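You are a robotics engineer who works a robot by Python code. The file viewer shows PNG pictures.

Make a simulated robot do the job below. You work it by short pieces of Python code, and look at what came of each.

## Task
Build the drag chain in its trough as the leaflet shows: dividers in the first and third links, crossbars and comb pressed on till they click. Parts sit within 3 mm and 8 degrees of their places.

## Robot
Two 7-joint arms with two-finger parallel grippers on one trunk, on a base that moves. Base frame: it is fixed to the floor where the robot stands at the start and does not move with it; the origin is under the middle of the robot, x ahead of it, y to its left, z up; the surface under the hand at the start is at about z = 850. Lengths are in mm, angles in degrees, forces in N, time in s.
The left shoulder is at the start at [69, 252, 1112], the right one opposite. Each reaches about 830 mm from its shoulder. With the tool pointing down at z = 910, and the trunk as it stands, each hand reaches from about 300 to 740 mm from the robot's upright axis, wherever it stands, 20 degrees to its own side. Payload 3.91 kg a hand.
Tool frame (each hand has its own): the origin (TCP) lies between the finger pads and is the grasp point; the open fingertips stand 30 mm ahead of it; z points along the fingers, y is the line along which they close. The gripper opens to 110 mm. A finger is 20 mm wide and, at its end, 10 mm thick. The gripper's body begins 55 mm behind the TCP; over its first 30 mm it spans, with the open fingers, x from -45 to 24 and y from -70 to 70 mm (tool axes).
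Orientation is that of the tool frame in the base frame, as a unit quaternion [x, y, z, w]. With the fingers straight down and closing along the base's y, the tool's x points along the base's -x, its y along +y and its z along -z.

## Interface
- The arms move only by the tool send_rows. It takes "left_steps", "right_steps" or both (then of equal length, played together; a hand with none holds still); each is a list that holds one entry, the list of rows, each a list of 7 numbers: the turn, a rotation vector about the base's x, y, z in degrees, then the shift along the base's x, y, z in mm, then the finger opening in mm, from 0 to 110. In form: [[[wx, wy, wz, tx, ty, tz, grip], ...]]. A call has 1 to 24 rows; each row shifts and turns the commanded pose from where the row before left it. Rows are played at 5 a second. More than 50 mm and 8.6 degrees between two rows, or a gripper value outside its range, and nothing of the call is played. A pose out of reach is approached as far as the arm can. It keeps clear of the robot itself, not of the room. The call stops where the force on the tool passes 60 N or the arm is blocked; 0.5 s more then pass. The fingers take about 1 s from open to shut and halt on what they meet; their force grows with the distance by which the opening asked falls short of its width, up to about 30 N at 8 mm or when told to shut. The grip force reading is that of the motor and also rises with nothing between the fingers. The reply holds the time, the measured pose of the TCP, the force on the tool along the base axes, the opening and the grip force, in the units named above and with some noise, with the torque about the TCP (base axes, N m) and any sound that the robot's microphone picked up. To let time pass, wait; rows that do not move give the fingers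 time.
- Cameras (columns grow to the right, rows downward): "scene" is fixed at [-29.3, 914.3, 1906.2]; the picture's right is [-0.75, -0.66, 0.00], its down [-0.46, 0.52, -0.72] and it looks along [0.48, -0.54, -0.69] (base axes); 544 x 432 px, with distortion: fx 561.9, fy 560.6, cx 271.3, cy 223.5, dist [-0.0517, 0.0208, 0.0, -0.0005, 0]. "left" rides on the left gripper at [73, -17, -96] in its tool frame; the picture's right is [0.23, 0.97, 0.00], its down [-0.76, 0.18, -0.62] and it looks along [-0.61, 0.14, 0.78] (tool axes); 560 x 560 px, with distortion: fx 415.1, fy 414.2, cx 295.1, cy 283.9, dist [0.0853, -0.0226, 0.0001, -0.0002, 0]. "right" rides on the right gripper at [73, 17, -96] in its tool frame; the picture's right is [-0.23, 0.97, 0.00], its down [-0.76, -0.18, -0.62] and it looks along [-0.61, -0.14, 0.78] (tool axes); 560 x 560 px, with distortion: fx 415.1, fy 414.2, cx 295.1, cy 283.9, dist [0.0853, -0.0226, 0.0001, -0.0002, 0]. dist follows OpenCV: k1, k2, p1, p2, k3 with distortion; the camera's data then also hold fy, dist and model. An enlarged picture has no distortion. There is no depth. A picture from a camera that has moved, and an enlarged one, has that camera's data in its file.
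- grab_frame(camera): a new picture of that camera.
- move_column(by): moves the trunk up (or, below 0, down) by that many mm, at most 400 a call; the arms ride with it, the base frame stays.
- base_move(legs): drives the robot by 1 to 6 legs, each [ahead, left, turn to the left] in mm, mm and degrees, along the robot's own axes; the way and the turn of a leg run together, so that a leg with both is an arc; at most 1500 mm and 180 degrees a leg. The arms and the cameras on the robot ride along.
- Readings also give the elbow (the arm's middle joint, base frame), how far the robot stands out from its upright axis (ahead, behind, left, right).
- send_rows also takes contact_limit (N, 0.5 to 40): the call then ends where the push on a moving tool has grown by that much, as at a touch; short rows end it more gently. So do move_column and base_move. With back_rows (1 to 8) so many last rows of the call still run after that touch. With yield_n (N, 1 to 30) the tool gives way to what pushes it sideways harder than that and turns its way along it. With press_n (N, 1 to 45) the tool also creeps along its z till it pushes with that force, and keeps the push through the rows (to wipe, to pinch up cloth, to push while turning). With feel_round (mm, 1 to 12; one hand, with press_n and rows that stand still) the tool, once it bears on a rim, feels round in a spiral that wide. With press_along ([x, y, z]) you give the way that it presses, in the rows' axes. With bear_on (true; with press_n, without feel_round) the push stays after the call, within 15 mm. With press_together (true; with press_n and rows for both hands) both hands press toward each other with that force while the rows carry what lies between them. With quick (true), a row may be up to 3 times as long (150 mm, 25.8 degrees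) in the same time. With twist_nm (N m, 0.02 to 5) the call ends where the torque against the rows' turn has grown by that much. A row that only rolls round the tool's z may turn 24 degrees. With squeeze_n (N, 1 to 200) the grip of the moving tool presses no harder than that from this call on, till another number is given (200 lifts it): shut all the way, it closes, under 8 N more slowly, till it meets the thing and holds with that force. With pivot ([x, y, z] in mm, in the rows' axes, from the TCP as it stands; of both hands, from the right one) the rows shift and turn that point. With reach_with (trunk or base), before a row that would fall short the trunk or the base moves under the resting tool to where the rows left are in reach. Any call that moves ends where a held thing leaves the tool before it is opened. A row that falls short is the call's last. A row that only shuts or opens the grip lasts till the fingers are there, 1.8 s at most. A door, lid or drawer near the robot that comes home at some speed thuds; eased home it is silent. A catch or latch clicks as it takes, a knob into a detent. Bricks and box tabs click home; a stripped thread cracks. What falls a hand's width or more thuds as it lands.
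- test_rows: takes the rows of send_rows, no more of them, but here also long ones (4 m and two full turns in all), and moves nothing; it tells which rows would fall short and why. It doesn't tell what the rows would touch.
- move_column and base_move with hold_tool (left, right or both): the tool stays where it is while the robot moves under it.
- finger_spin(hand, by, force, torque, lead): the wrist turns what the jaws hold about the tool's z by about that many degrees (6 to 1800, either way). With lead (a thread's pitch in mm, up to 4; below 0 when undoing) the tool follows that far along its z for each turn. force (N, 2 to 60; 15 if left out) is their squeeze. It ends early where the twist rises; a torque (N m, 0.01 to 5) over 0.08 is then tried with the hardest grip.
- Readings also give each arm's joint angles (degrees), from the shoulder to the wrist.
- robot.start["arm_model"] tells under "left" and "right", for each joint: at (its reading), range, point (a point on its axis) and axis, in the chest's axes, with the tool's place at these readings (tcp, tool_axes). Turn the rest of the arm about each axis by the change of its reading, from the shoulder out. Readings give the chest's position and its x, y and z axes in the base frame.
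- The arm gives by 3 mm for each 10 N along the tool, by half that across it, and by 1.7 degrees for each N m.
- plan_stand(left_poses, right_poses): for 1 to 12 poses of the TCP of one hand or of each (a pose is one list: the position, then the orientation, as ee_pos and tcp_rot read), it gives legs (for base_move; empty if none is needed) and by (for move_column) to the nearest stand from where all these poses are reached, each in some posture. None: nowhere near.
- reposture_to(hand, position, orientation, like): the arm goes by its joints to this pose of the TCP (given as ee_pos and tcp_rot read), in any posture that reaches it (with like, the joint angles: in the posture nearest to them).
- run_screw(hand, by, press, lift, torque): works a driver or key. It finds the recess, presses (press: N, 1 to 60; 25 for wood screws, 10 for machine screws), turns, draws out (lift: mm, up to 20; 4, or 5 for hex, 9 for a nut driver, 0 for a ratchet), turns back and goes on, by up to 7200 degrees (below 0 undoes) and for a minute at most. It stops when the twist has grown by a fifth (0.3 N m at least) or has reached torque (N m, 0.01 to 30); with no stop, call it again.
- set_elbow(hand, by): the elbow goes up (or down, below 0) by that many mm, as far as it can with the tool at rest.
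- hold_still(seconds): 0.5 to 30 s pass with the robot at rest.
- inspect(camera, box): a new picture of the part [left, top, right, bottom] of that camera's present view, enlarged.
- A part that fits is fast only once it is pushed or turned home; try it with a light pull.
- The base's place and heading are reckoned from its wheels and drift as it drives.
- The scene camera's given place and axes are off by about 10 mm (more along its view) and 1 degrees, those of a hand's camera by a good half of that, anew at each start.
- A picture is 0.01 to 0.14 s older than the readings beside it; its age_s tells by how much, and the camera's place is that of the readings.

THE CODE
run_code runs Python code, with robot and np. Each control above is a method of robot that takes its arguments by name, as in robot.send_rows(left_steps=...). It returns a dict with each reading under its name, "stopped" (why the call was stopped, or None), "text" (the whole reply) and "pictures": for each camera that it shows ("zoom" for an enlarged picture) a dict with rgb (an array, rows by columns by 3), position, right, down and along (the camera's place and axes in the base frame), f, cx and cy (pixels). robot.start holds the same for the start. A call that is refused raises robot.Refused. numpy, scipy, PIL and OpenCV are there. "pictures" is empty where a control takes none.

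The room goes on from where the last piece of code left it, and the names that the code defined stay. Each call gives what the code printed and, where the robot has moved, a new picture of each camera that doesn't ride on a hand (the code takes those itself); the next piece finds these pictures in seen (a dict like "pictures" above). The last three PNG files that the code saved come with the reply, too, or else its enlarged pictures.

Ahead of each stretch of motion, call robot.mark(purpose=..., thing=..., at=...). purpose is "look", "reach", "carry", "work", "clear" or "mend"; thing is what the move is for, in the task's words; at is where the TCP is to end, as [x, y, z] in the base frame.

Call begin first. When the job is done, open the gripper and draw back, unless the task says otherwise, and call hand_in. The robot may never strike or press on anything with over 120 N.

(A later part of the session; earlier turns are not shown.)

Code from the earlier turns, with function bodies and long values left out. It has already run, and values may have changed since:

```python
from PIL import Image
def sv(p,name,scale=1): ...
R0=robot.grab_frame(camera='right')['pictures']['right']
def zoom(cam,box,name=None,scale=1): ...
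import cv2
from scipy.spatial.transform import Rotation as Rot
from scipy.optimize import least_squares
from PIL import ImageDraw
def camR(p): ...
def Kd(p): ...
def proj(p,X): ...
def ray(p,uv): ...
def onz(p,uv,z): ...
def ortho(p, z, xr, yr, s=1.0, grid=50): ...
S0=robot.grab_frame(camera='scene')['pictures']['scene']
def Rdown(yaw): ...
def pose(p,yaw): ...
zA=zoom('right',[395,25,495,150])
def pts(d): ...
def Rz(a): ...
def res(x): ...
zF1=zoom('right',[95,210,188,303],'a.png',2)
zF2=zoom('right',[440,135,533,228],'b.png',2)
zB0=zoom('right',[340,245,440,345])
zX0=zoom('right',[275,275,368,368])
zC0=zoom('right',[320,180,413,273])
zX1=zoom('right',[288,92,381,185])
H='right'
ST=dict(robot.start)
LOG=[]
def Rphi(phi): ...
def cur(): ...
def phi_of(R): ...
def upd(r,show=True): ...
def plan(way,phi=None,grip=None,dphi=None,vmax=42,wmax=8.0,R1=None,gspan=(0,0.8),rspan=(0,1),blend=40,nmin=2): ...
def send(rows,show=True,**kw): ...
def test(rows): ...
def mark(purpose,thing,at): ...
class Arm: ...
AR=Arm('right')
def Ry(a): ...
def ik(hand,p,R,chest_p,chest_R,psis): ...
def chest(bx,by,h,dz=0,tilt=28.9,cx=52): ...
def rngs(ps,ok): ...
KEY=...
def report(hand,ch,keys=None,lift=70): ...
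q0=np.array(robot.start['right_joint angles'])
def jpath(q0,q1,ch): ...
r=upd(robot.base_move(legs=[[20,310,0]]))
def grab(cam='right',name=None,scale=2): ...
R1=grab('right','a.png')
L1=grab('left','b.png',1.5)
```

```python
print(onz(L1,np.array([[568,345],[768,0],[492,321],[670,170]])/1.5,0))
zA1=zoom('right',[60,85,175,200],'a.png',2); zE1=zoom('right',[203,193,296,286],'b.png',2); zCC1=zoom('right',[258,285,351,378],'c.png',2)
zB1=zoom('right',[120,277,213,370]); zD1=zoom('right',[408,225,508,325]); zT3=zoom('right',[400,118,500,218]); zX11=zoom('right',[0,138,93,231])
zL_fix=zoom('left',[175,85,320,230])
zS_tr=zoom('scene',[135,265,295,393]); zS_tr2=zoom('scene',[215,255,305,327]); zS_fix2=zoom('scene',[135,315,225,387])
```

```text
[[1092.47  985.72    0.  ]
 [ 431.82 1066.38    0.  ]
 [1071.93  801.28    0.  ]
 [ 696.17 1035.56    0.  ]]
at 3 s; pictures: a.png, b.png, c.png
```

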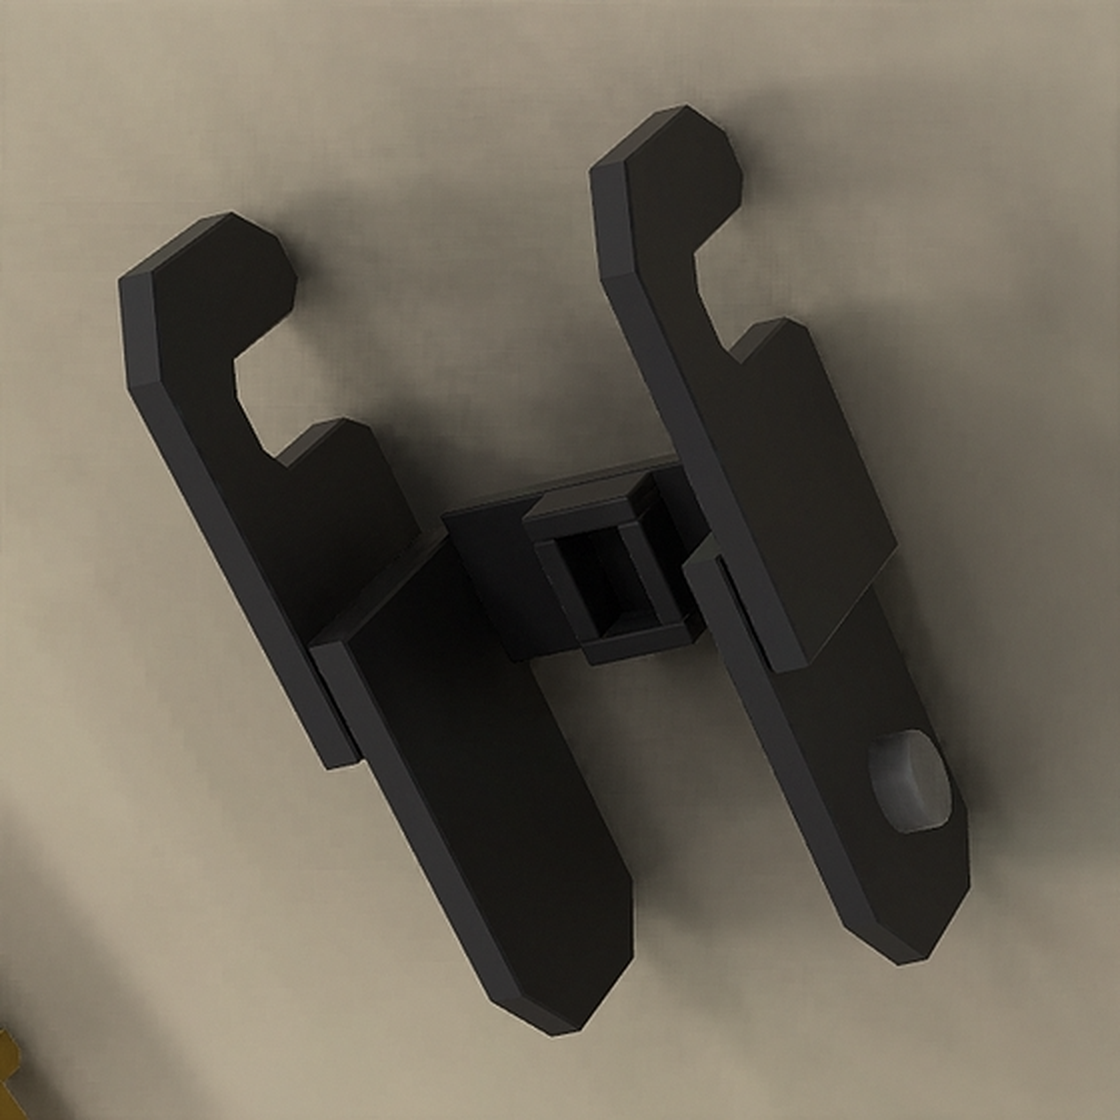

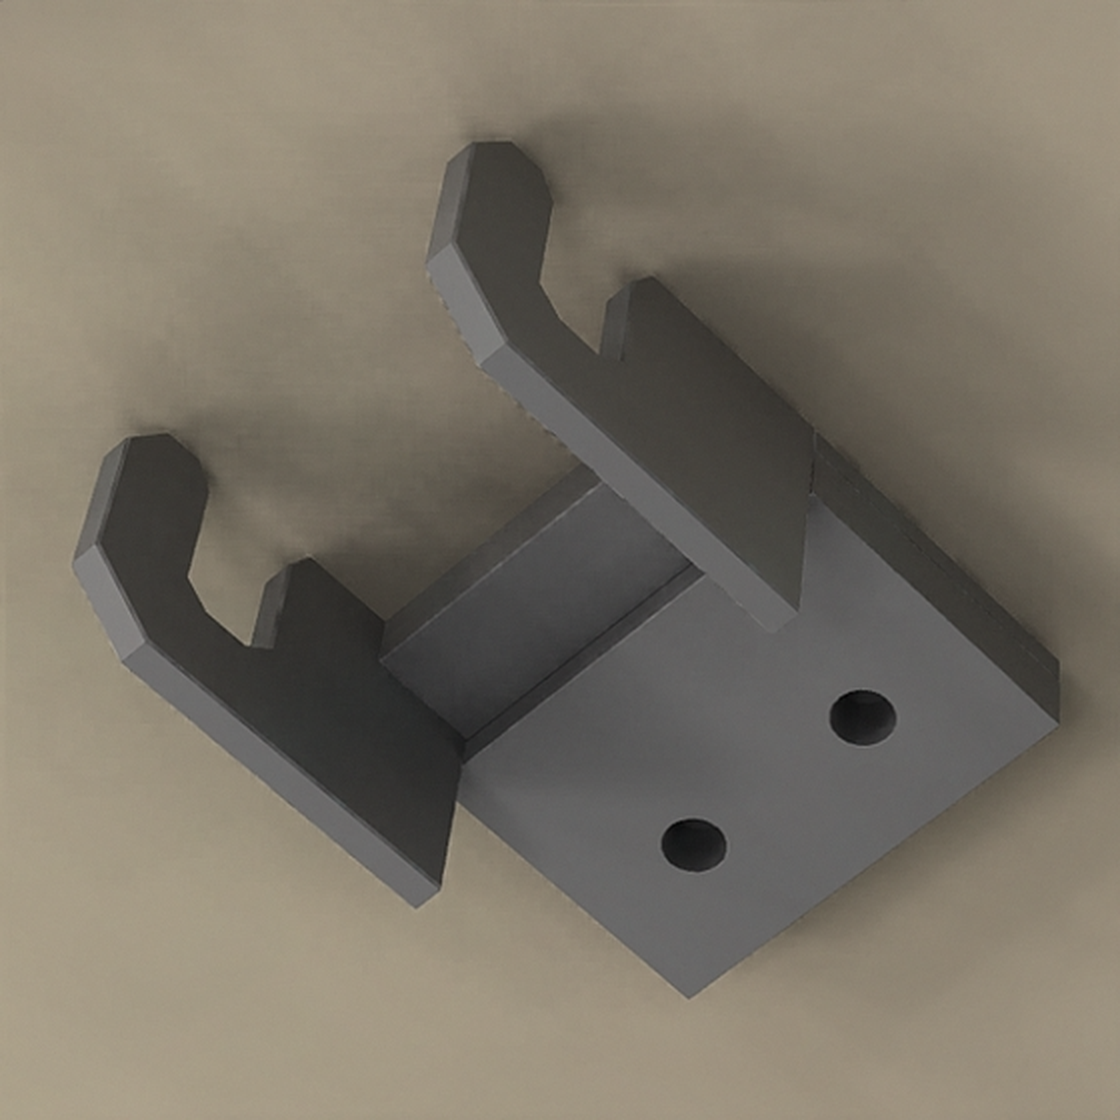

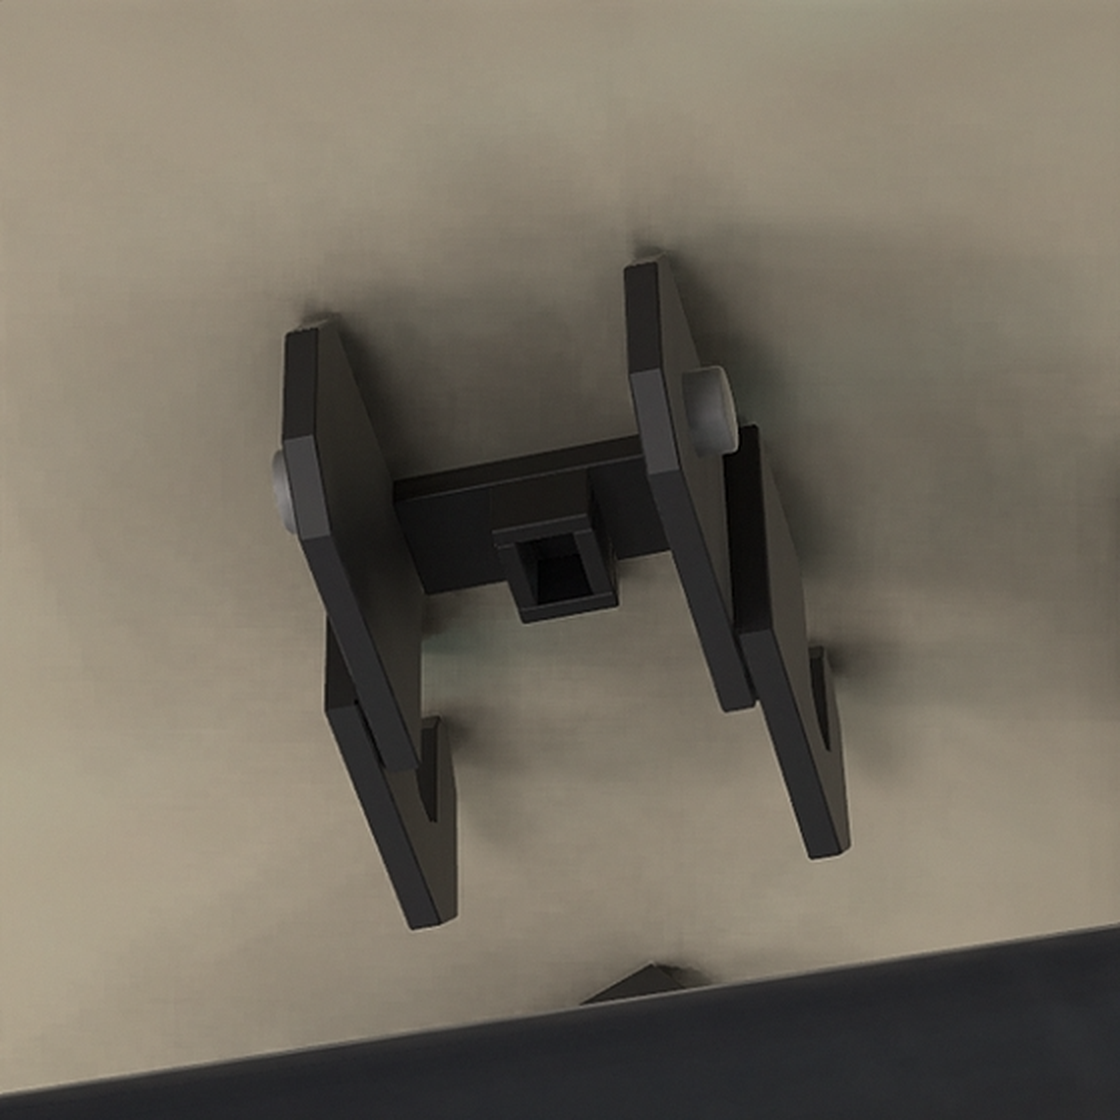

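```python
from scipy.ndimage import map_coordinates, gaussian_filter
class G:
    def __init__(s,d): s.__dict__.update(d)
def prism(poly,ax,a,b,smooth=False,solid=True,edges=True):
    poly=np.array(poly,float); n=len(poly); o=[i for i in range(3) if i!=ax]
    V=np.zeros((2*n,3)); V[:n,o]=poly; V[n:,o]=poly; V[:n,ax]=a; V[n:,ax]=b
    return dict(V=V,n=n,ax=ax,smooth=smooth,solid=solid,edges=edges)
def box(u0,u1,v0,v1,w0,w1,**k): return prism([(u0,v0),(u1,v0),(u1,v1),(u0,v1)],2,w0,w1,**k)
def cyl(c,r,ax,a,b,n=16,**k):
    t=np.arange(n)*2*np.pi/n; return prism(np.c_[c[0]+r*np.cos(t),c[1]+r*np.sin(t)],ax,a,b,smooth=True,**k)
def verts(M): return np.vstack([p['V'] for p in M])
def edges(M):
    E=[];o=0
    for p in M:
        n=p['n']
        if p['edges']:
            for i in range(n):
                if p['edges']!='top': E.append((o+i,o+(i+1)%n))
                E.append((o+n+i,o+n+(i+1)%n))
                if not p['smooth'] and p['edges']!='top': E.append((o+i,o+n+i))
        o+=2*n
    return np.array(E)
def inpoly(P,poly):
    x,y=P[:,0,None],P[:,1,None]; a=poly; b=np.roll(poly,-1,0)
    with np.errstate(all='ignore'):
        c=((a[:,1]>y)!=(b[:,1]>y))&(x<(b[:,0]-a[:,0])*(y-a[:,1])/(b[:,1]-a[:,1])+a[:,0])
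    return c.sum(1)%2==1
def occluded(M,X,cam,eps=0.3):
    D=cam-X; Ld=np.linalg.norm(D,axis=1); D=D/Ld[:,None]; occ=np.zeros(len(X),bool)
    with np.errstate(all='ignore'):
      for p in M:
        if not p['solid']: continue
        n,ax=p['n'],p['ax']; o=[i for i in range(3) if i!=ax]; poly=p['V'][:n][:,o]; a,b=sorted((p['V'][0,ax],p['V'][n,ax]))
        for h in (a,b):
            t=(h-X[:,ax])/D[:,ax]; occ|=(t>eps)&(t<Ld)&inpoly(X[:,o]+t[:,None]*D[:,o],poly)
        e=np.roll(poly,-1,0)-poly; w=poly[None]-X[:,None,o]; d=D[:,None,o]
        den=d[...,0]*e[:,1]-d[...,1]*e[:,0]
        t=(w[...,0]*e[:,1]-w[...,1]*e[:,0])/den; s_=(w[...,0]*d[...,1]-w[...,1]*d[...,0])/den
        h=X[:,ax,None]+t*D[:,ax,None]
        occ|=((t>eps)&(t<Ld[:,None])&(s_>=0)&(s_<=1)&(h>a+1e-4)&(h<b-1e-4)).any(1)
    return occ
SH=dict(H=34,Wo=26.4,Wi=22.8,wo=22,wi=18.2,uh=41.5,ch=8,cz=7,cb=4.5,cbz=6,ur=-6,uf=6,up=-41,us=25,slw=5,cm=3,cmz=4,st=22,c2=3,ph=17,pr=4.5,pw=26.4,sl=8,sw=6,sh=11,bl=8,bh=3,il=5.6,iw=3.5,
 e_r=-8,e_b=-44,e_h=12,e_f=6,e_fh=8,e_hu=-31,e_hv=11,e_hr=3.4)
def outer_poly(g,ur):
    return [(ur,0),(g.us-g.slw-g.cm,0),(g.us-g.slw,g.cmz),(g.us-g.slw,g.st-g.c2),(g.us-g.slw+g.c2,g.st),(g.us+g.slw-g.c2,g.st),(g.us+g.slw,g.st-g.c2),(g.us+g.slw,g.cmz),(g.us+g.slw+g.cm,0),(g.uh-g.cb,0),(g.uh,g.cbz),(g.uh,g.H-g.cz),(g.uh-g.ch,g.H),(ur,g.H)]
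def inner_poly(g,uf): return [(uf,0),(uf,g.H),(g.up+g.ch,g.H),(g.up,g.H-g.cz),(g.up,g.cbz),(g.up+g.cb,0)]
def m_link(d):
    g=G(d); M=[]
    for s_ in (1,-1):
        M+=[prism(outer_poly(g,g.ur),1,s_*g.Wi,s_*g.Wo),prism(inner_poly(g,g.uf),1,s_*g.wi,s_*g.wo),cyl((-g.us,g.ph),g.pr,1,s_*g.wo,s_*g.pw)]
    M+=[box(-g.bl,g.bl,-g.wi,g.wi,0,g.bh),box(-g.sl,g.sl,-g.sw,g.sw,g.bh,g.sh,edges='top'),box(-g.il,g.il,-g.iw,g.iw,g.bh,g.sh,edges='top',solid=False)]
    return M
def m_end(d):
    g=G(d); M=[prism(outer_poly(g,g.e_r),1,s_*g.Wi,s_*g.Wo) for s_ in (1,-1)]
    M+=[box(g.e_b,g.e_r,-g.Wo,g.Wo,0,g.e_h),box(g.e_r,g.e_f,-g.Wi,g.Wi,0,g.e_fh)]
    M+=[cyl((g.e_hu,s_*g.e_hv),g.e_hr,2,0,g.e_h,edges='top',solid=False) for s_ in (1,-1)]
    return M
def T6(p): return Rz(p[3])@Rot.from_rotvec(np.radians([p[4],p[5],0])).as_matrix(),np.array(p[:3],float)
# nominal camera in tool frame
CN_p=np.array([72.2,17.0,-96.6]); CN_R=camR(dict(right=[-0.2250,0.9744,0],down=[-0.7622,-0.1760,-0.6229],along=[-0.6069,-0.1402,0.7823]))
def tcp_of(p):
    R=camR(p)@CN_R.T; return R,np.asarray(p['position'])-R@CN_p
V=dict(SH); 
for k in range(6): V[f'mt{k}']=0.
V['zt']=850.
def cam_true(p,V):
    R=camR(p); t=np.asarray(p['position'],float); m=p.get('mount','mt')
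    t=t+R@[V.get(m+'0',0),V.get(m+'1',0),V.get(m+'2',0)]; R=R@Rot.from_rotvec(np.radians([V.get(m+'3',0),V.get(m+'4',0),V.get(m+'5',0)])).as_matrix()
    s_=p.get('stand')
    if s_:
        Q=Rz(V.get(s_+'a',0)); c=np.array([600,100,0.]); t=Q@(t-c)+c+[V.get(s_+'x',0),V.get(s_+'y',0),V.get(s_+'z',0)]; R=Q@R
    return R,t
def pix(p,c):
    K,d=Kd(p); x=c[:,0]/c[:,2]; y=c[:,1]/c[:,2]; r2=x*x+y*y; k=1+d[0]*r2+d[1]*r2*r2
    return np.stack([K[0,0]*(x*k+2*d[2]*x*y+d[3]*(r2+2*x*x))+K[0,2],K[1,1]*(y*k+d[2]*(r2+2*y*y)+2*d[3]*x*y)+K[1,2]],1)
OBJ={}
def setobj(name,model,x,y,a,z=0,rx=0,ry=0,held=False):
    OBJ[name]=dict(model=model,held=held)
    for k,v in zip('xyzapq',(x,y,z,a,rx,ry)): V[name+'.'+k]=float(v)
def objpose(name,V): return [V[name+'.'+k] for k in 'xyzapq']
FL=np.diag([1,-1,-1.])   # 'hand' frame: x = tool x, z up when the tool points down
def obj2cam(name,p,V):
    Ro,to=T6(objpose(name,V))
    if OBJ[name]['held']:
        q={k:v for k,v in p.items() if k!='stand'}; Rc,tc=cam_true(q,V); Rt_,tt=p['tcp'] if 'tcp' in p else tcp_of(p); Ro=Rt_@FL@Ro; to=tt+Rt_@FL@to
    else:
        Rc,tc=cam_true(p,V); to=to+[0,0,V['zt']]
    return Rc.T@Ro,Rc.T@(to-tc)
def prep(p):
    if 'lg' not in p:
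        im=np.asarray(p['rgb']).astype(float)
        p['lg']=np.stack([gaussian_filter(np.sqrt(im[...,c]+4),0.8) for c in range(3)],2)
        p['ln']=np.stack([gaussian_filter(im[...,c],0.7) for c in range(3)],2)
    return p['lg']
def samples(name,p,V,others=(),step=7):
    M=OBJ[name]['model'](V); Vt=verts(M); E=edges(M); R,t=obj2cam(name,p,V); c=Vt@R.T+t; uv=pix(p,c)
    I=[];T=[]
    for k,(a,b) in enumerate(E):
        if min(c[a,2],c[b,2])<5: n=300
        else: n=int(np.clip(np.linalg.norm(uv[a]-uv[b])/step+0.6,0,300))
        I+=[k]*n; T+=list((np.arange(n)+.5)/max(n,1))
    I=np.array(I,int);T=np.array(T); a,b=E[I,0],E[I,1]
    X=Vt[a]*(1-T[:,None])+Vt[b]*T[:,None]; C=X@R.T+t; u=pix(p,C); h,w=p['rgb'].shape[:2]
    ok=(C[:,2]>5)&(np.hypot(C[:,0],C[:,1])<1.1*C[:,2])&(u[:,0]>3)&(u[:,0]<w-4)&(u[:,1]>3)&(u[:,1]<h-4)
    a,b,T,X,C,u=a[ok],b[ok],T[ok],X[ok],C[ok],u[ok]
    ok=~occluded(M,X,-R.T@t)
    for o in others:
        if o==name: continue
        R2,t2=obj2cam(o,p,V); ok&=~occluded(OBJ[o]['model'](V),(C-t2)@R2,-R2.T@t2)
    if p.get('open') is not None:
        q={k:v for k,v in p.items() if k!='stand'}; Rc,tc=cam_true(q,V); Rt_,tt=p['tcp'] if 'tcp' in p else tcp_of(p); o2=p['open']/2
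        F=[prism([(s_*(o2-1),31),(s_*(o2+11),31),(s_*(o2+13),10),(s_*(o2+21),0),(s_*(o2+21),-55),(s_*(o2-1),-55)],0,-11,11) for s_ in (1,-1)]+[box(-45,26,-70,70,-85,-54)]
        ok&=~occluded(F,(C@Rc.T+tc-tt)@Rt_,(tc-tt)@Rt_,eps=0.01)
    a,b,T,X,u=a[ok],b[ok],T[ok],X[ok],u[ok]
    dd=Vt[b]-Vt[a]; dd/=np.linalg.norm(dd,axis=1,keepdims=True)
    d=pix(p,(X+0.05*dd)@R.T+t)-u; d/=np.linalg.norm(d,axis=1,keepdims=True)
    return dict(a=a,b=b,T=T,u=u,n=np.c_[-d[:,1],d[:,0]])
def match(p,S,rad,thr=0.12):
    lg=prep(p); u,n=S['u'],S['n']; ss=np.arange(-rad-1,rad+1.01,0.5); tn=np.c_[n[:,1],-n[:,0]]
    def prof(img):
        pr=0
        for o in (-2,-1,0,1,2):
            Q=u[:,None]+ss[None,:,None]*n[:,None]+o*tn[:,None]
            pr=pr+np.stack([map_coordinates(img[...,c],[Q[...,1],Q[...,0]],order=1,mode='nearest') for c in range(3)],2)/5
        return np.linalg.norm(pr[:,2:]-pr[:,:-2],axis=2)/np.sqrt(3)
    g=prof(lg); g2=prof(p['ln']); s2=ss[1:-1]
    pk=(g2[:,1:-1]>=g2[:,:-2])&(g2[:,1:-1]>g2[:,2:])&(g[:,1:-1]>thr)&(g[:,1:-1]>0.3*g.max(1,keepdims=True))
    sc=np.where(pk,np.sqrt(g[:,1:-1])*np.exp(-0.5*(s2[1:-1]/(0.7*rad))**2),0); j=sc.argmax(1)+1; i=np.arange(len(u)); ok=sc.max(1)>0
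    y0,y1,y2=g2[i,j-1],g2[i,j],g2[i,j+1]; off=s2[j]+0.25*(y0-y2)/np.minimum(y0-2*y1+y2,-1e-9)
    o={k:v[ok] for k,v in S.items()}; o['m']=(u+off[:,None]*n)[ok]; o['w']=np.clip(g[i,j]/0.6,0.3,1)[ok]; return o
def fit(obs,free,rads=(12,6,3),prior=None,extra=None,show=True,thr=0.12):
    """obs: list of (picture,[objects],[occluders]); free: names in V"""
    for rad in rads:
        Ms=[]
        for ob in obs:
            p,ns=ob[:2]; oc=list(ns)+list(ob[2] if len(ob)>2 else [])
            for nm in ns:
                S=samples(nm,p,V,oc)
                if len(S['u'])>2: Ms.append((p,nm,match(p,S,rad,thr)))
        def f(x):
            W=dict(V); W.update(zip(free,x)); out=[]; cache={}
            for p,nm,S in Ms:
                md=OBJ[nm]['model']
                if md not in cache: cache[md]=verts(md(W))
                Vt=cache[md]; R,t=obj2cam(nm,p,W); X=Vt[S['a']]*(1-S['T'][:,None])+Vt[S['b']]*S['T'][:,None]
                e=((pix(p,X@R.T+t)-S['m'])*S['n']).sum(1); c=max(rad/5,0.6)
                out.append(np.sign(e)*c*np.sqrt(np.log1p((e/c)**2))*S['w'])
            if prior: out.append(np.array([(W[k]-m)/s_ for k,(m,s_) in prior.items()]))
            if extra: out.append(extra(W))
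            return np.concatenate(out)
        x0=np.array([V.get(k,0.) for k in free],float)
        s_=least_squares(lambda d:f(x0+d),np.zeros(len(x0)),method='lm' if len(f(x0))>len(x0) else 'trf',max_nfev=25*(len(x0)+1),xtol=1e-5,ftol=1e-5); V.update(zip(free,x0+s_.x))
    if show:
        try: sd=np.sqrt(np.diag(np.linalg.inv(s_.jac.T@s_.jac)))*np.std(s_.fun)
        except Exception: sd=np.zeros(len(free))
        print('n',[len(S['u']) for _,_,S in Ms],'rms %.2f'%np.std(s_.fun),' '.join(f'{k}={V[k]:.2f}({e:.2f})' for k,e in zip(free,sd)))
    return s_
def overlay(p,ns,name=None,sc=2,gain=1.0,oc=()):
    im=(255*(np.asarray(p['rgb'])/255.)**(1/gain)).astype(np.uint8)
    im=Image.fromarray(im).resize((int(p['rgb'].shape[1]*sc),int(p['rgb'].shape[0]*sc)),Image.BICUBIC); dr=ImageDraw.Draw(im)
    for nm,col in zip(ns,['#ff2020','#00ffff','#ffff00','#ff00ff','#00ff00','#4080ff','#ff8000']*3):
        for u in samples(nm,p,V,list(ns)+list(oc),step=5)['u']:
            x,y=(u+.5)*sc-.5; dr.rectangle([x-.5,y-.5,x+.5,y+.5],fill=col)
    if name: im.save(name)
    return im
def sheet(ims,name):
    W=sum(i.width for i in ims); im=Image.new('RGB',(W,max(i.height for i in ims))); x=0
    for i in ims: im.paste(i,(x,0)); x+=i.width
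    im.save(name)
def P3(n): return [n+'.x',n+'.y',n+'.a']
def P6(n): return [n+'.'+k for k in 'xyzapq']
for p in (zA,zB0,zX0,zC0,zX1,R0): p['stand']='s0'; p['open']=110
for p in (zA1,zE1,zCC1,zB1,zD1,zT3,zX11,R1): p['stand']='s1'; p['open']=110
setobj('A',m_link,441.6,-83.2,178.9)
fit([(zA,['A'])],P3('A'))
im1=overlay(zA,['A'],sc=1.5,gain=1.5)
fit([(zA1,['A'])],P3('A'),rads=(40,20,10,5))
sheet([im1,overlay(zA1,['A'],sc=1.5,gain=1.5)],'a.png')
```

```text
n [661] rms 0.55 A.x=441.32(0.02) A.y=-83.31(0.01) A.a=178.89(0.02)
n [688] rms 0.74 A.x=440.57(0.02) A.y=-86.71(0.01) A.a=178.38(0.02)
at 3 s; pictures: a.png
```

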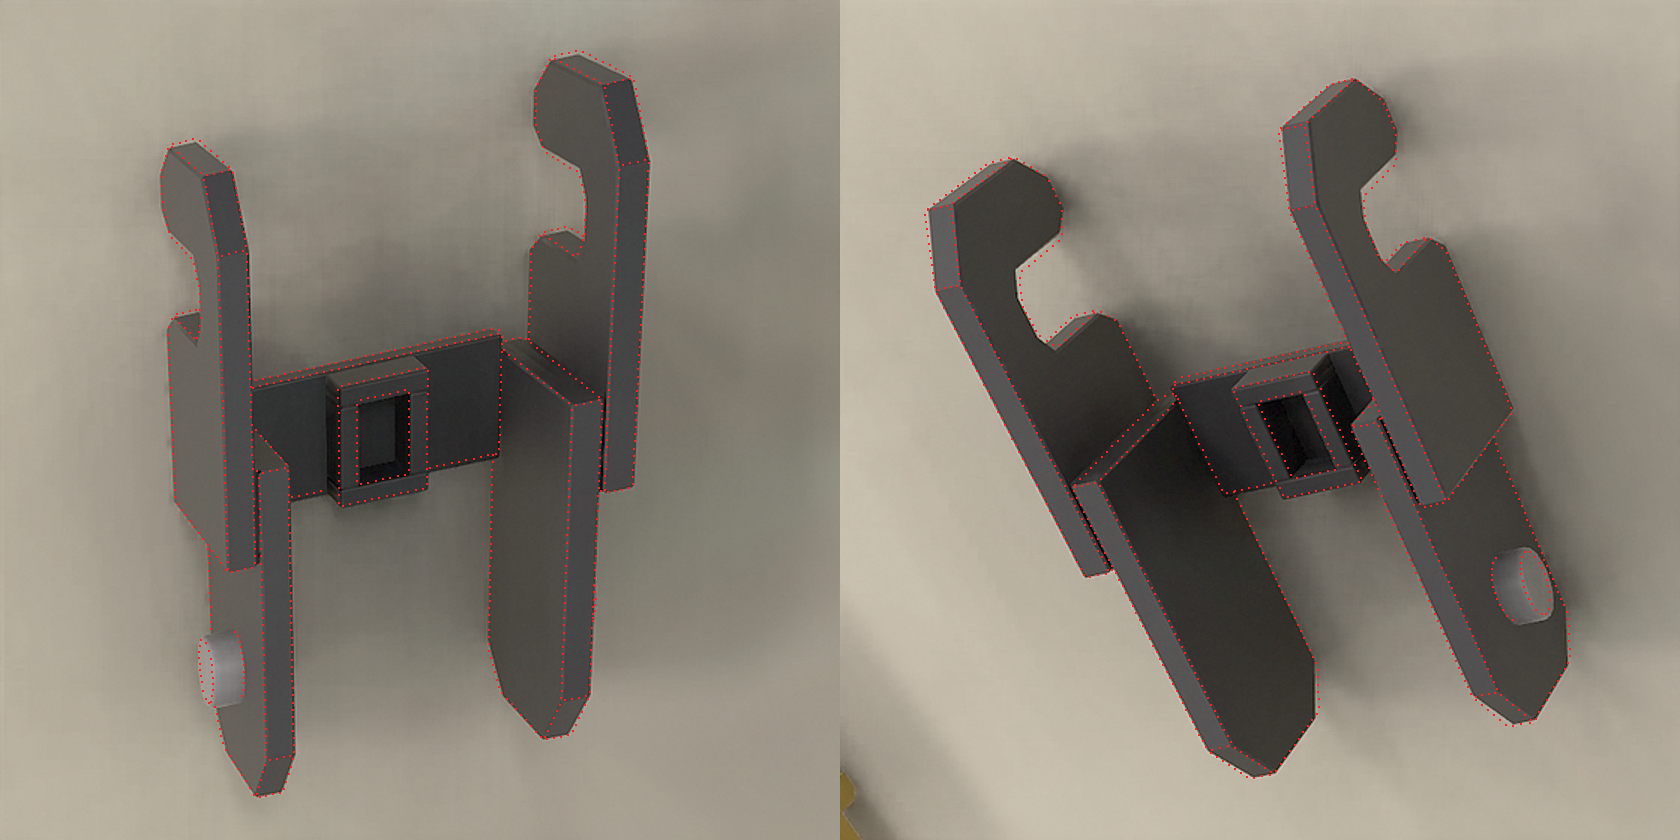

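```python
def chest_now(): return np.array(ST['chest position'],float),np.array(ST['chest axes'],float).T
tgt=[437,-86,980]
q=ik('right',tgt,Rphi(178.6).as_matrix(),*chest_now(),[-6])[1][0]; print(q,jpath(q0,q,chest_now()))
mark('reach','first link',tgt)
r=upd(robot.reposture_to(hand='right',position=tgt,orientation=[float(v) for v in Rphi(178.6).as_quat()],like=[float(v) for v in q]))
STAND=['s1']; PAIRS=[]
def tag(p):
    p['stand']=STAND[0]; p['open']=ST['right_opening']; return p
def shot(name=None,scale=2):
    p=tag(grab('right',name,scale)); PAIRS.append((cur(),p['position'],camR(p))); return p
def zobj(full,ns,name=None,scale=2,margin=8,pts=None,cam='right'):
    if pts is None:
        uv=np.vstack([pix(full,verts(OBJ[n]['model'](V))@obj2cam(n,full,V)[0].T+obj2cam(n,full,V)[1]) for n in ns])
    else:
        R,t=obj2cam(ns[0],full,V); uv=pix(full,np.array(pts,float)@R.T+t)
    h,w=full['rgb'].shape[:2]
    lo=np.clip(uv.min(0)-margin,0,[w,h]); hi=np.clip(uv.max(0)+margin,0,[w,h]); c=(lo+hi)/2; s_=min(max((hi-lo)[0]/w,(hi-lo)[1]/h,1/6),1); sz=np.array([w,h])*s_
    c=np.clip(c,sz/2,[w,h]-sz/2); z=zoom(cam,np.r_[c-sz/2,c+sz/2],name,scale)
    for k in ('stand','open','mount'):
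        if k in full: z[k]=full[k]
    return z
R2=shot(); overlay(R2,['A'],'a.png'); print(tcp_of(R2))
```

```text
[ 119.63   77.99  -80.01  118.12  -84.79   99.4  -138.14] (np.float64(166.0), np.float64(980.0), np.float64(nan))
t 8.1 pos [436.9 -85.7 978.8] phi 178.40 tilt [-0.23 -0.11] F [0.1, 0.0, 0.9] T [-0.04, 0.0, -0.03] open 109.9 gf 0.1 stop None
   q [118.2, 77.9, -78.6, 117.8, -85.1, 99.8, -138.3] elb [185.9, -256.8, 1117.4] chest [72.7, 314.6, 1120.5] []
(array([[-1.  ,  0.03, -0.  ],
       [ 0.03,  1.  , -0.  ],
       [ 0.  , -0.  , -1.  ]]), array([437.35, -86.31, 979.94]))
at 8 s; pictures: scene, a.png
```

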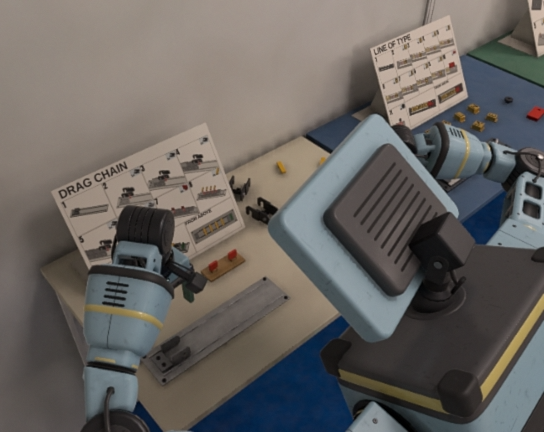

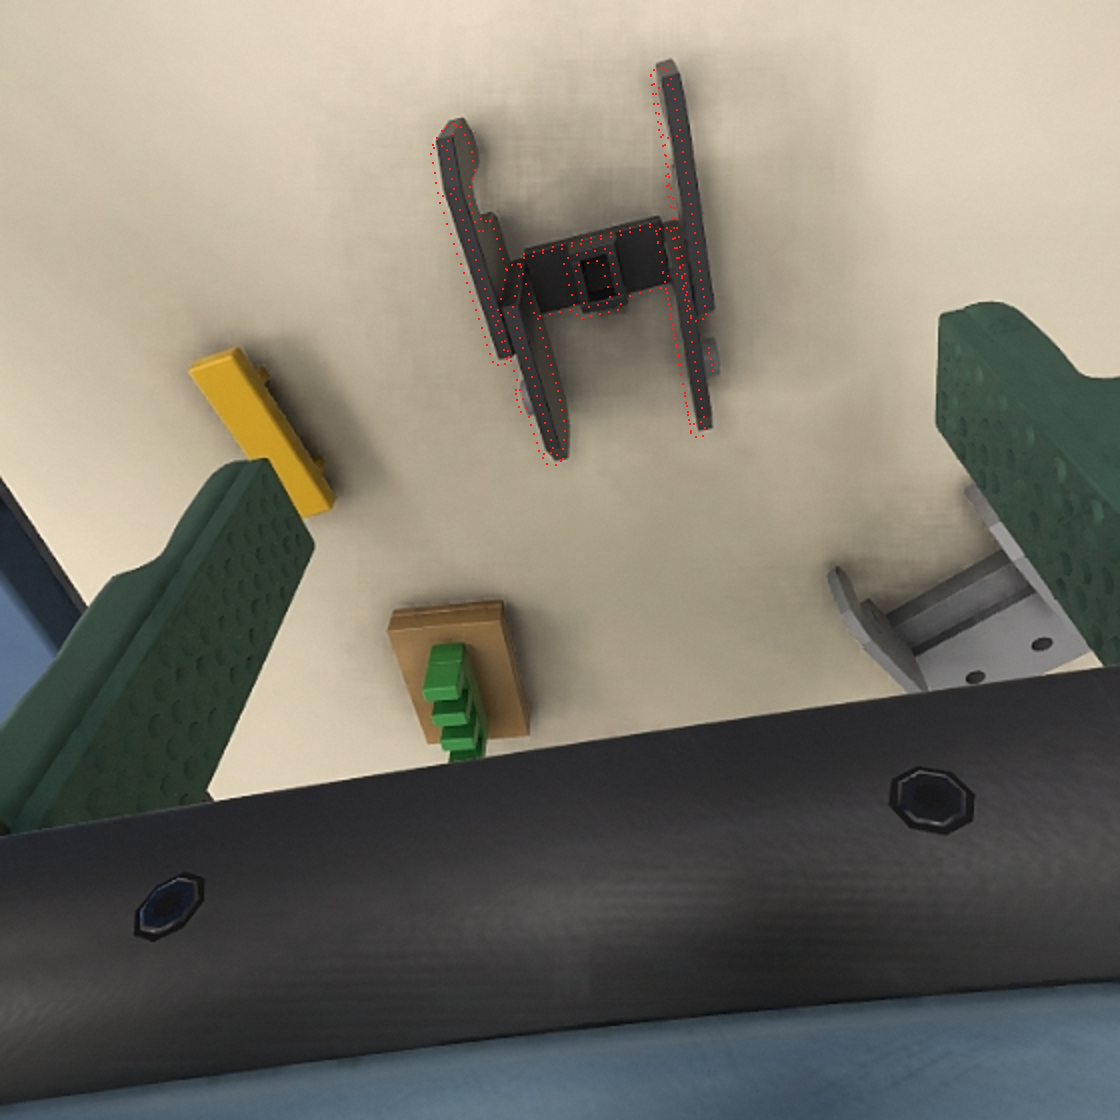

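```python
zA2=zobj(R2,['A']); zE2=tag(zoom('right',[405,220,560,375])); zC2=tag(zoom('right',[180,290,280,390])); zX12=tag(zoom('right',[80,165,185,270]))
V.update(fw=10,fo=0.3,fz=30)
def m_fing(op):
    def m(d):
        g=G(d); return [box(-g.fw,g.fw,s_*(op/2+g.fo),s_*(op/2+g.fo+3),-g.fz,25) for s_ in (1,-1)]
    return m
setobj('F110',m_fing(110),0,0,0,held=True)
zF3=zoom('right',[40,220,230,410]); zF4=zoom('right',[370,145,560,335])
MT=[f'mt{k}' for k in range(6)]
pm={k:(0,s_) for k,s_ in zip(MT,(4,4,5,.4,.4,.4))}
def fpts(W):
    o=[]
    for zz,sy,uv in ((zF1,1,[(466,222),(746,757)]),(zF2,-1,[(364,258),(346,917)])):
        R,t=obj2cam('F110',zz,W); o.append((pix(zz,np.array([[10,55.3*sy,-30],[-10,55.3*sy,-30]])@R.T+t)-(np.array(uv)-.5)/2).ravel()/2)
    return np.concatenate(o)
s_=least_squares(lambda x:np.r_[fpts({**V,**dict(zip(MT,x))}),x/[4,4,5,.4,.4,.4]],np.zeros(6)); print(s_.x,s_.fun)
V.update(zip(MT,s_.x))
FOBS=[(z_,['F110']) for z_ in (zF1,zF2,zF3,zF4)]
fit(FOBS,MT,prior=pm,rads=(8,4))
sheet([overlay(z_,['F110'],sc=1,gain=1.3) for z_ in (zF1,zF2,zF3)],'a.png')
for z_ in (zA,zA1,zA2): fit([(z_,['A'])],P3('A')+['A.z'],rads=(40,20,10,5)); V['A.z']=0
```

```text
[-2.8  -0.42  3.4  -0.42  0.5   0.25] [-1.72 -1.18  2.68  0.95  0.09 -2.36 -0.85  2.88 -0.7  -0.11  0.68 -1.05  1.25  0.62]
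n [200, 138, 209, 118] rms 0.54 mt0=-1.59(0.05) mt1=2.10(0.04) mt2=3.98(0.01) mt3=0.55(0.02) mt4=0.09(0.02) mt5=0.07(0.01)
n [664] rms 0.68 A.x=441.33(0.04) A.y=-84.08(0.04) A.a=178.83(0.02) A.z=-2.45(0.14)
n [687] rms 0.71 A.x=440.46(0.03) A.y=-87.29(0.07) A.a=178.54(0.02) A.z=-3.31(0.13)
n [690] rms 0.81 A.x=441.05(0.03) A.y=-86.58(0.01) A.a=178.64(0.03) A.z=-1.78(0.08)
at 8 s; pictures: a.png
```

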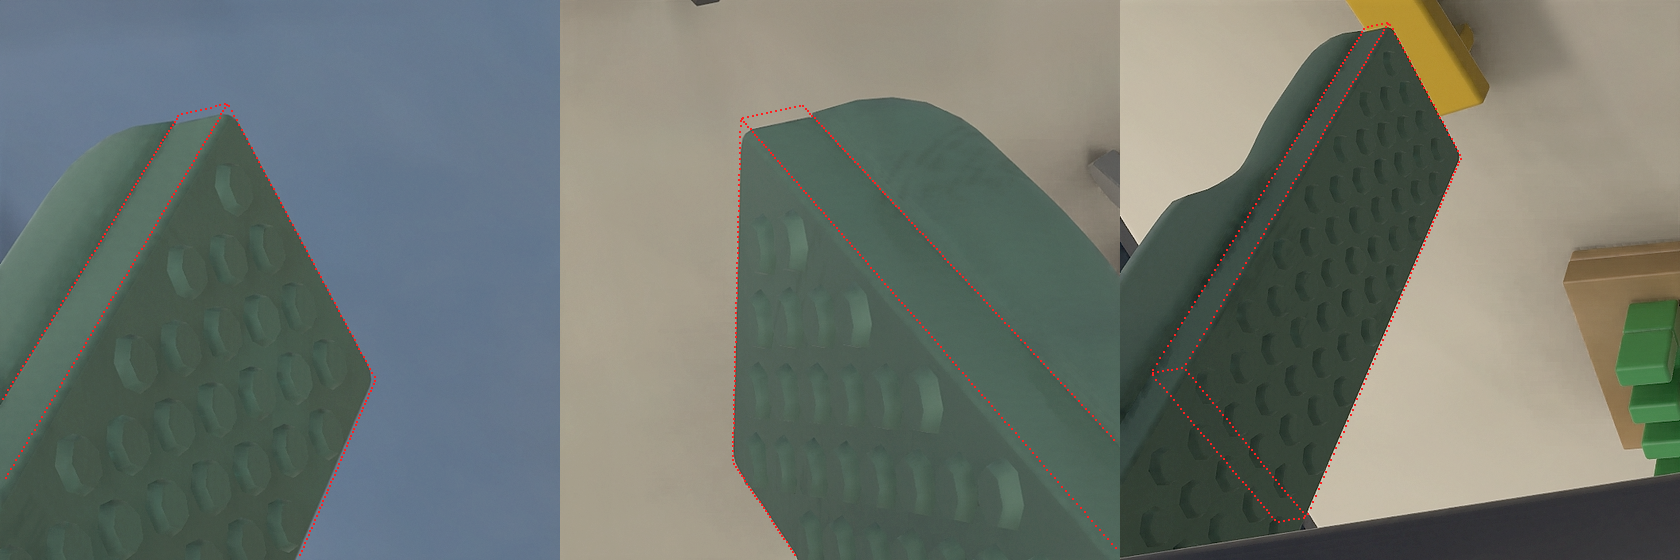

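```python
import time
def onzV(p,uv,z):
    R,t=cam_true(p,V); K,d=Kd(p); n=cv2.undistortPoints(np.atleast_2d(np.asarray(uv,float)).reshape(-1,1,2),K,d).reshape(-1,2)
    v=np.c_[n,np.ones(len(n))]@R.T; return t+v*((z-t[2])/v[:,2])[:,None]
V['zt']=848.
V['s0x']=-0.8;V['s0y']=-3;V['s0a']=-0.3
c=onzV(zB0,[[607/2,538/2]],859)[0]; a=onzV(zB0,[[628/2,400/2],[325/2,800/2]],882); 
d=onzV(zB0,[[936/2,497/2],[753/2,738/2]],882); d=d[1]-d[0]; setobj('B',m_link,c[0],c[1],np.degrees(np.arctan2(d[1],d[0])))
c=onzV(zCC1,[[557/2,570/2]],859)[0]; d=onzV(zCC1,[[330/2,537/2],[420/2,767/2]],882); d=d[1]-d[0]; setobj('C',m_link,c[0],c[1],np.degrees(np.arctan2(d[1],d[0])))
h=onzV(zE1,np.array([[863,717],[694,845]])/2,860); d=onzV(zE1,np.array([[798,610],[507,345]])/2,882); d=d[1]-d[0]; d/=np.linalg.norm(d)
tip=onzV(zE1,np.array([[507,345],[122,660]])/2,882).mean(0); c=tip-d*33.5; setobj('E',m_end,c[0],c[1],np.degrees(np.arctan2(d[1],d[0])))
Re=Rz(V['E.a']); print((h-c)@Re,(onzV(zE1,np.array([[798,610]])/2,882)-c)@Re,(onzV(zE1,np.array([[1059,724],[688,998],[463,763]])/2,860)-c)@Re,(onzV(zE1,np.array([[381,660]])/2,856)-c)@Re)
fit([(zB0,['B'])],P3('B'),rads=(20,10,5)); fit([(zCC1,['C'])],P3('C'),rads=(20,10,5)); fit([(zE1,['E'])],P3('E'),rads=(20,10,5))
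sheet([overlay(zB1,['B'],sc=1,gain=1.3),overlay(zCC1,['C'],sc=1,gain=1.3),overlay(zE1,['E'],sc=1)],'a.png')
```

```text
[[-28.54 -11.69 -22.  ]
 [-28.43  12.43 -22.  ]] [[ -5.35 -26.18   0.  ]] [[-42.52 -26.05 -22.  ]
 [-42.22  26.93 -22.  ]
 [ -5.25  22.9  -22.  ]] [[  7.54  22.21 -26.  ]]
n [548] rms 0.78 B.x=677.29(0.03) B.y=-148.51(0.02) B.a=-33.90(0.03)
n [426] rms 0.74 C.x=744.01(0.04) C.y=34.51(0.02) C.a=1.34(0.04)
n [495] rms 0.81 E.x=581.03(0.03) E.y=4.53(0.02) E.a=-151.88(0.04)
at 8 s; pictures: a.png
```

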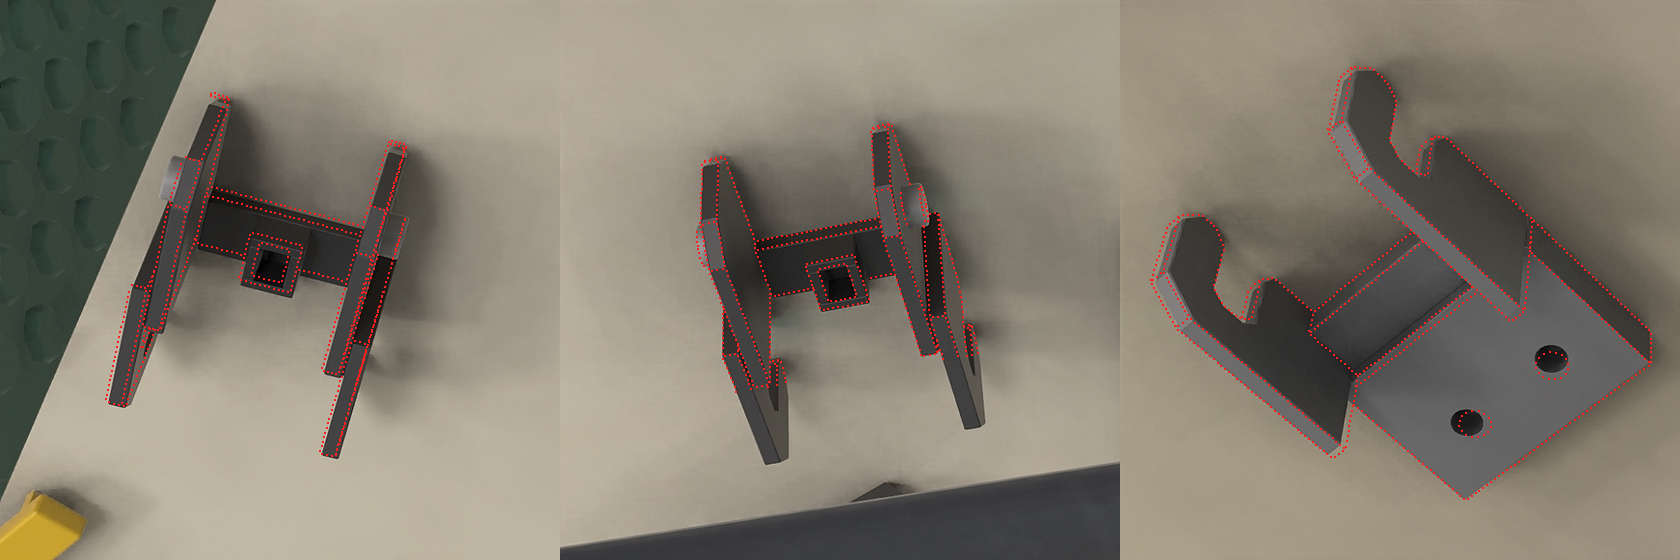

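```python
V.update(e_r=-6,e_b=-43,e_hu=-29,e_hv=12,e_f=7); V['E.x']+=1.0; V['E.y']+=0.5
fit([(zE1,['E'])],P3('E'),rads=(10,5))
LS=['H','Wo','Wi','wo','wi','uh','ch','cz','cb','cbz','ur','uf','up','us','slw','cm','cmz','st','c2','ph','pr','pw','sl','sw','sh','bl','bh','il','iw']
ES=['e_r','e_b','e_h','e_f','e_fh','e_hu','e_hv','e_hr']
OBS=[(zA,['A']),(zA1,['A']),(zA2,['A']),(zB0,['B']),(zB1,['B']),(zCC1,['C']),(zE1,['E']),(zE2,['E'])]
t0=time.time()
free=MT+['zt','s0x','s0y','s0a','s0z']+P3('A')+P3('B')+P3('C')+P3('E')
pr={**{k:(0,s_/10) for k,(m_,s_) in pm.items()},'s0z':(0,.05),'zt':(850,.5)}
fit(OBS,free,rads=(12,6),prior=pr,extra=lambda W:fpts(W)*1.5); print(time.time()-t0)
fit(OBS,free+LS+ES,rads=(6,3),prior={**pr,**{k:(V[k],1) for k in LS+ES}},extra=lambda W:fpts(W)*1.5); print(time.time()-t0,fpts(V)*2)
sheet([overlay(zA1,['A'],sc=1,gain=1.3),overlay(zA2,['A'],sc=1,gain=1.3),overlay(zE1,['E'],sc=1)],'a.png')
```

```text
n [554] rms 0.57 E.x=581.48(0.01) E.y=4.79(0.01) E.a=-151.90(0.02)
n [666, 692, 691, 544, 531, 448, 553, 236] rms 0.85 mt0=-1.75(0.04) mt1=1.51(0.05) mt2=3.58(0.08) mt3=0.36(0.01) mt4=0.14(0.01) mt5=0.05(0.01) zt=848.87(0.09) s0x=0.39(0.07) s0y=-3.08(0.03) s0a=-0.34(0.01) s0z=0.15(0.04) A.x=440.94(0.05) A.y=-86.49(0.03) A.a=178.57(0.02) B.x=679.47(0.08) B.y=-148.50(0.09) B.a=-33.71(0.03) C.x=745.21(0.12) C.y=34.62(0.10) C.a=1.40(0.04) E.x=582.31(0.08) E.y=4.94(0.06) E.a=-151.98(0.03)
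2.273574113845825
n [664, 688, 675, 548, 525, 444, 555, 247] rms 0.48 mt0=-1.58(0.02) mt1=1.40(0.03) mt2=3.59(0.04) mt3=0.32(0.01) mt4=0.08(0.01) mt5=0.07(0.01) zt=849.67(0.06) s0x=0.03(0.04) s0y=-2.62(0.03) s0a=-0.33(0.01) s0z=0.09(0.02) A.x=440.47(0.03) A.y=-86.48(0.02) A.a=178.55(0.01) B.x=678.73(0.06) B.y=-148.58(0.06) B.a=-33.86(0.02) C.x=744.39(0.08) C.y=34.19(0.06) C.a=1.23(0.02) E.x=581.92(0.05) E.y=4.54(0.04) E.a=-151.85(0.02) H=33.52(0.02) Wo=26.49(0.01) Wi=22.58(0.01) wo=22.02(0.01) wi=18.02(0.01) uh=41.07(0.02) ch=7.90(0.03) cz=7.71(0.04) cb=4.18(0.06) cbz=6.22(0.07) ur=-6.01(0.02) uf=6.00(0.02) up=-40.91(0.02) us=25.03(0.01) slw=5.53(0.02) cm=2.08(0.06) cmz=3.58(0.08) st=22.18(0.05) c2=2.89(0.07) ph=16.70(0.06) pr=5.01(0.04) pw=26.36(0.03) sl=7.95(0.02) sw=5.92(0.02) sh=11.72(0.03) bl=8.12(0.01) bh=3.89(0.04) il=5.44(0.02) iw=3.45(0.02) e_r=-5.95(0.03) e_b=-42.98(0.05) e_h=11.89(0.04) e_f=6.92(0.03) e_fh=7.63(0.03) e_hu=-29.02(0.04) e_hv=12.04(0.03) e_hr=3.44(0.02)
5.068080902099609 [-2.2  -3.72  5.56  2.53 -2.18 -5.24 -1.41  7.88]
at 8 s; pictures: a.png
```

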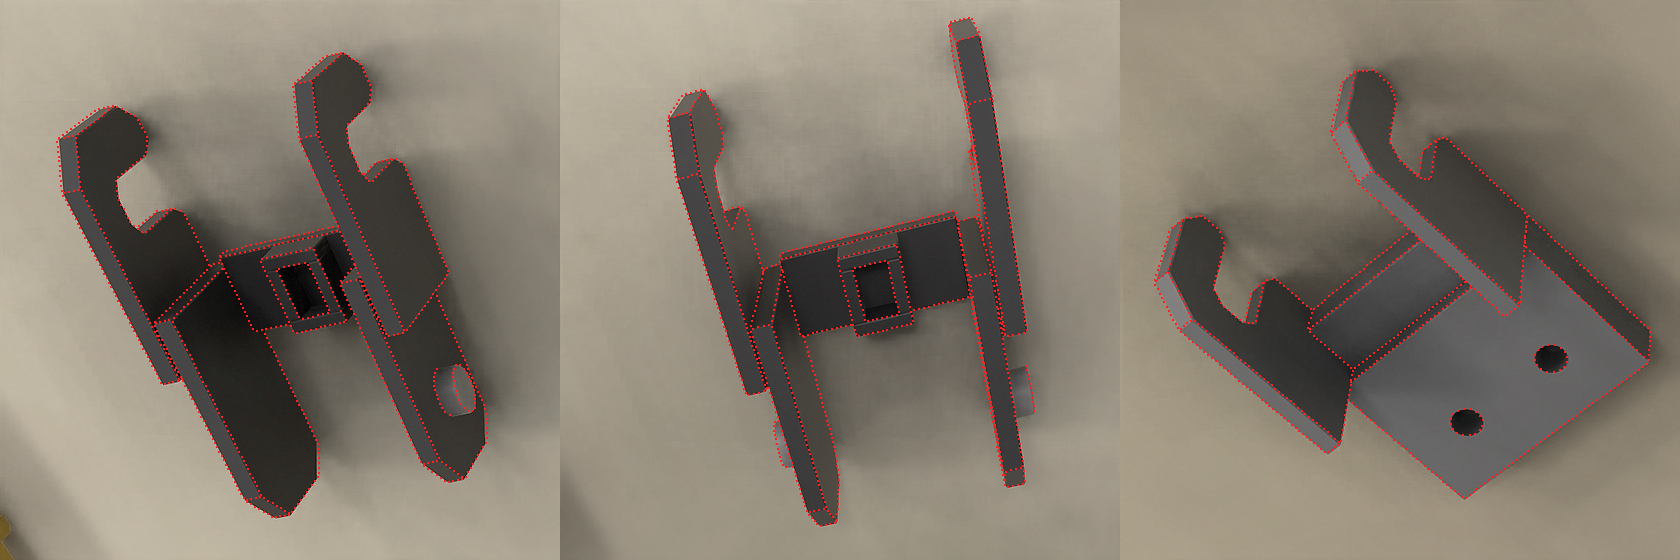

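```python
def reading(): return np.array(ST[H+'_ee_pos'],float),Rot.from_quat(ST[H+'_tcp_rot'])
CUR=[None]
def cur():
    if CUR[0] is None:
        p=grab('right'); R,t=tcp_of(p); CUR[0]=(t,Rot.from_matrix(R)); PAIRS.append((reading(),p['position'],camR(p)))
    return CUR[0][0].copy(),CUR[0][1]
def upd(r,show=True):
    for k,v in r.items():
        if k!='pictures': ST[k]=v
    LOG.append({k:v for k,v in r.items() if k!='pictures'}); CUR[0]=None
    p,R=cur()
    if show:
        extra=[l for l in r['text'].split('\n') if not l.startswith(('left_','right_ee','right_tcp','right_wrist_force:','right_ft_torque:','right_open','right_grip','right_joint','right_elbow','chest','stands','robot x','trunk','t:'))]
        print('t',r.get('t'),'pos',p,'phi %.2f'%phi_of(R),'tilt',np.degrees(R.as_matrix()[:2,2]).round(2),'F',r.get(H+'_wrist_force'),'T',r.get(H+'_ft_torque'),'open',r.get(H+'_opening'),'gf',r.get(H+'_grip_force'),'stop',r['stopped'])
        print('   q',r.get(H+'_joint angles'),'elb',r.get(H+'_elbow'),'chest',r.get('chest position'),extra)
    return r
def shot(name=None,scale=2): return tag(grab('right',name,scale))
def wpt(name,p):
    R,t=T6(objpose(name,V)); return R@np.array(p,float)+t+[0,0,V['zt']]
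g=wpt('A',[4,0,44]); print(g)
rows=plan([g],V['A.a'],72,vmax=30); test(rows)
mark('reach','first link',g)
send(rows)
R3=shot(); zA3=zobj(R3,['A']); V0=dict(V)
fit([(zA3,['A'])],P3('A')+['A.z'],rads=(12,6,3)); overlay(zA3,['A'],'a.png',gain=1.3); V.update(V0)
```

```text
[436.47 -86.38 893.67]
6 rows: every row is in reach
t 9.6 pos [436.26 -85.04 912.3 ] phi 178.51 tilt [ 1.28 -1.89] F [-4.3, 1.3, 39.1] T [-1.44, -0.07, -0.14] open 73.1 gf 0.6 stop None
   q [112.7, 78.7, -85.5, 119.8, -93.8, 89.7, -137.8] elb [186.4, -261.3, 1103.7] chest [70.9, 317.4, 1121.6] ["right joints allow a turn about the tool's z of: [310.0, -30.0]"]
n [60] rms 0.62 A.x=439.06(0.14) A.y=-84.91(0.13) A.a=176.62(0.17) A.z=4.50(0.36)
at 10 s; pictures: scene, a.png
```

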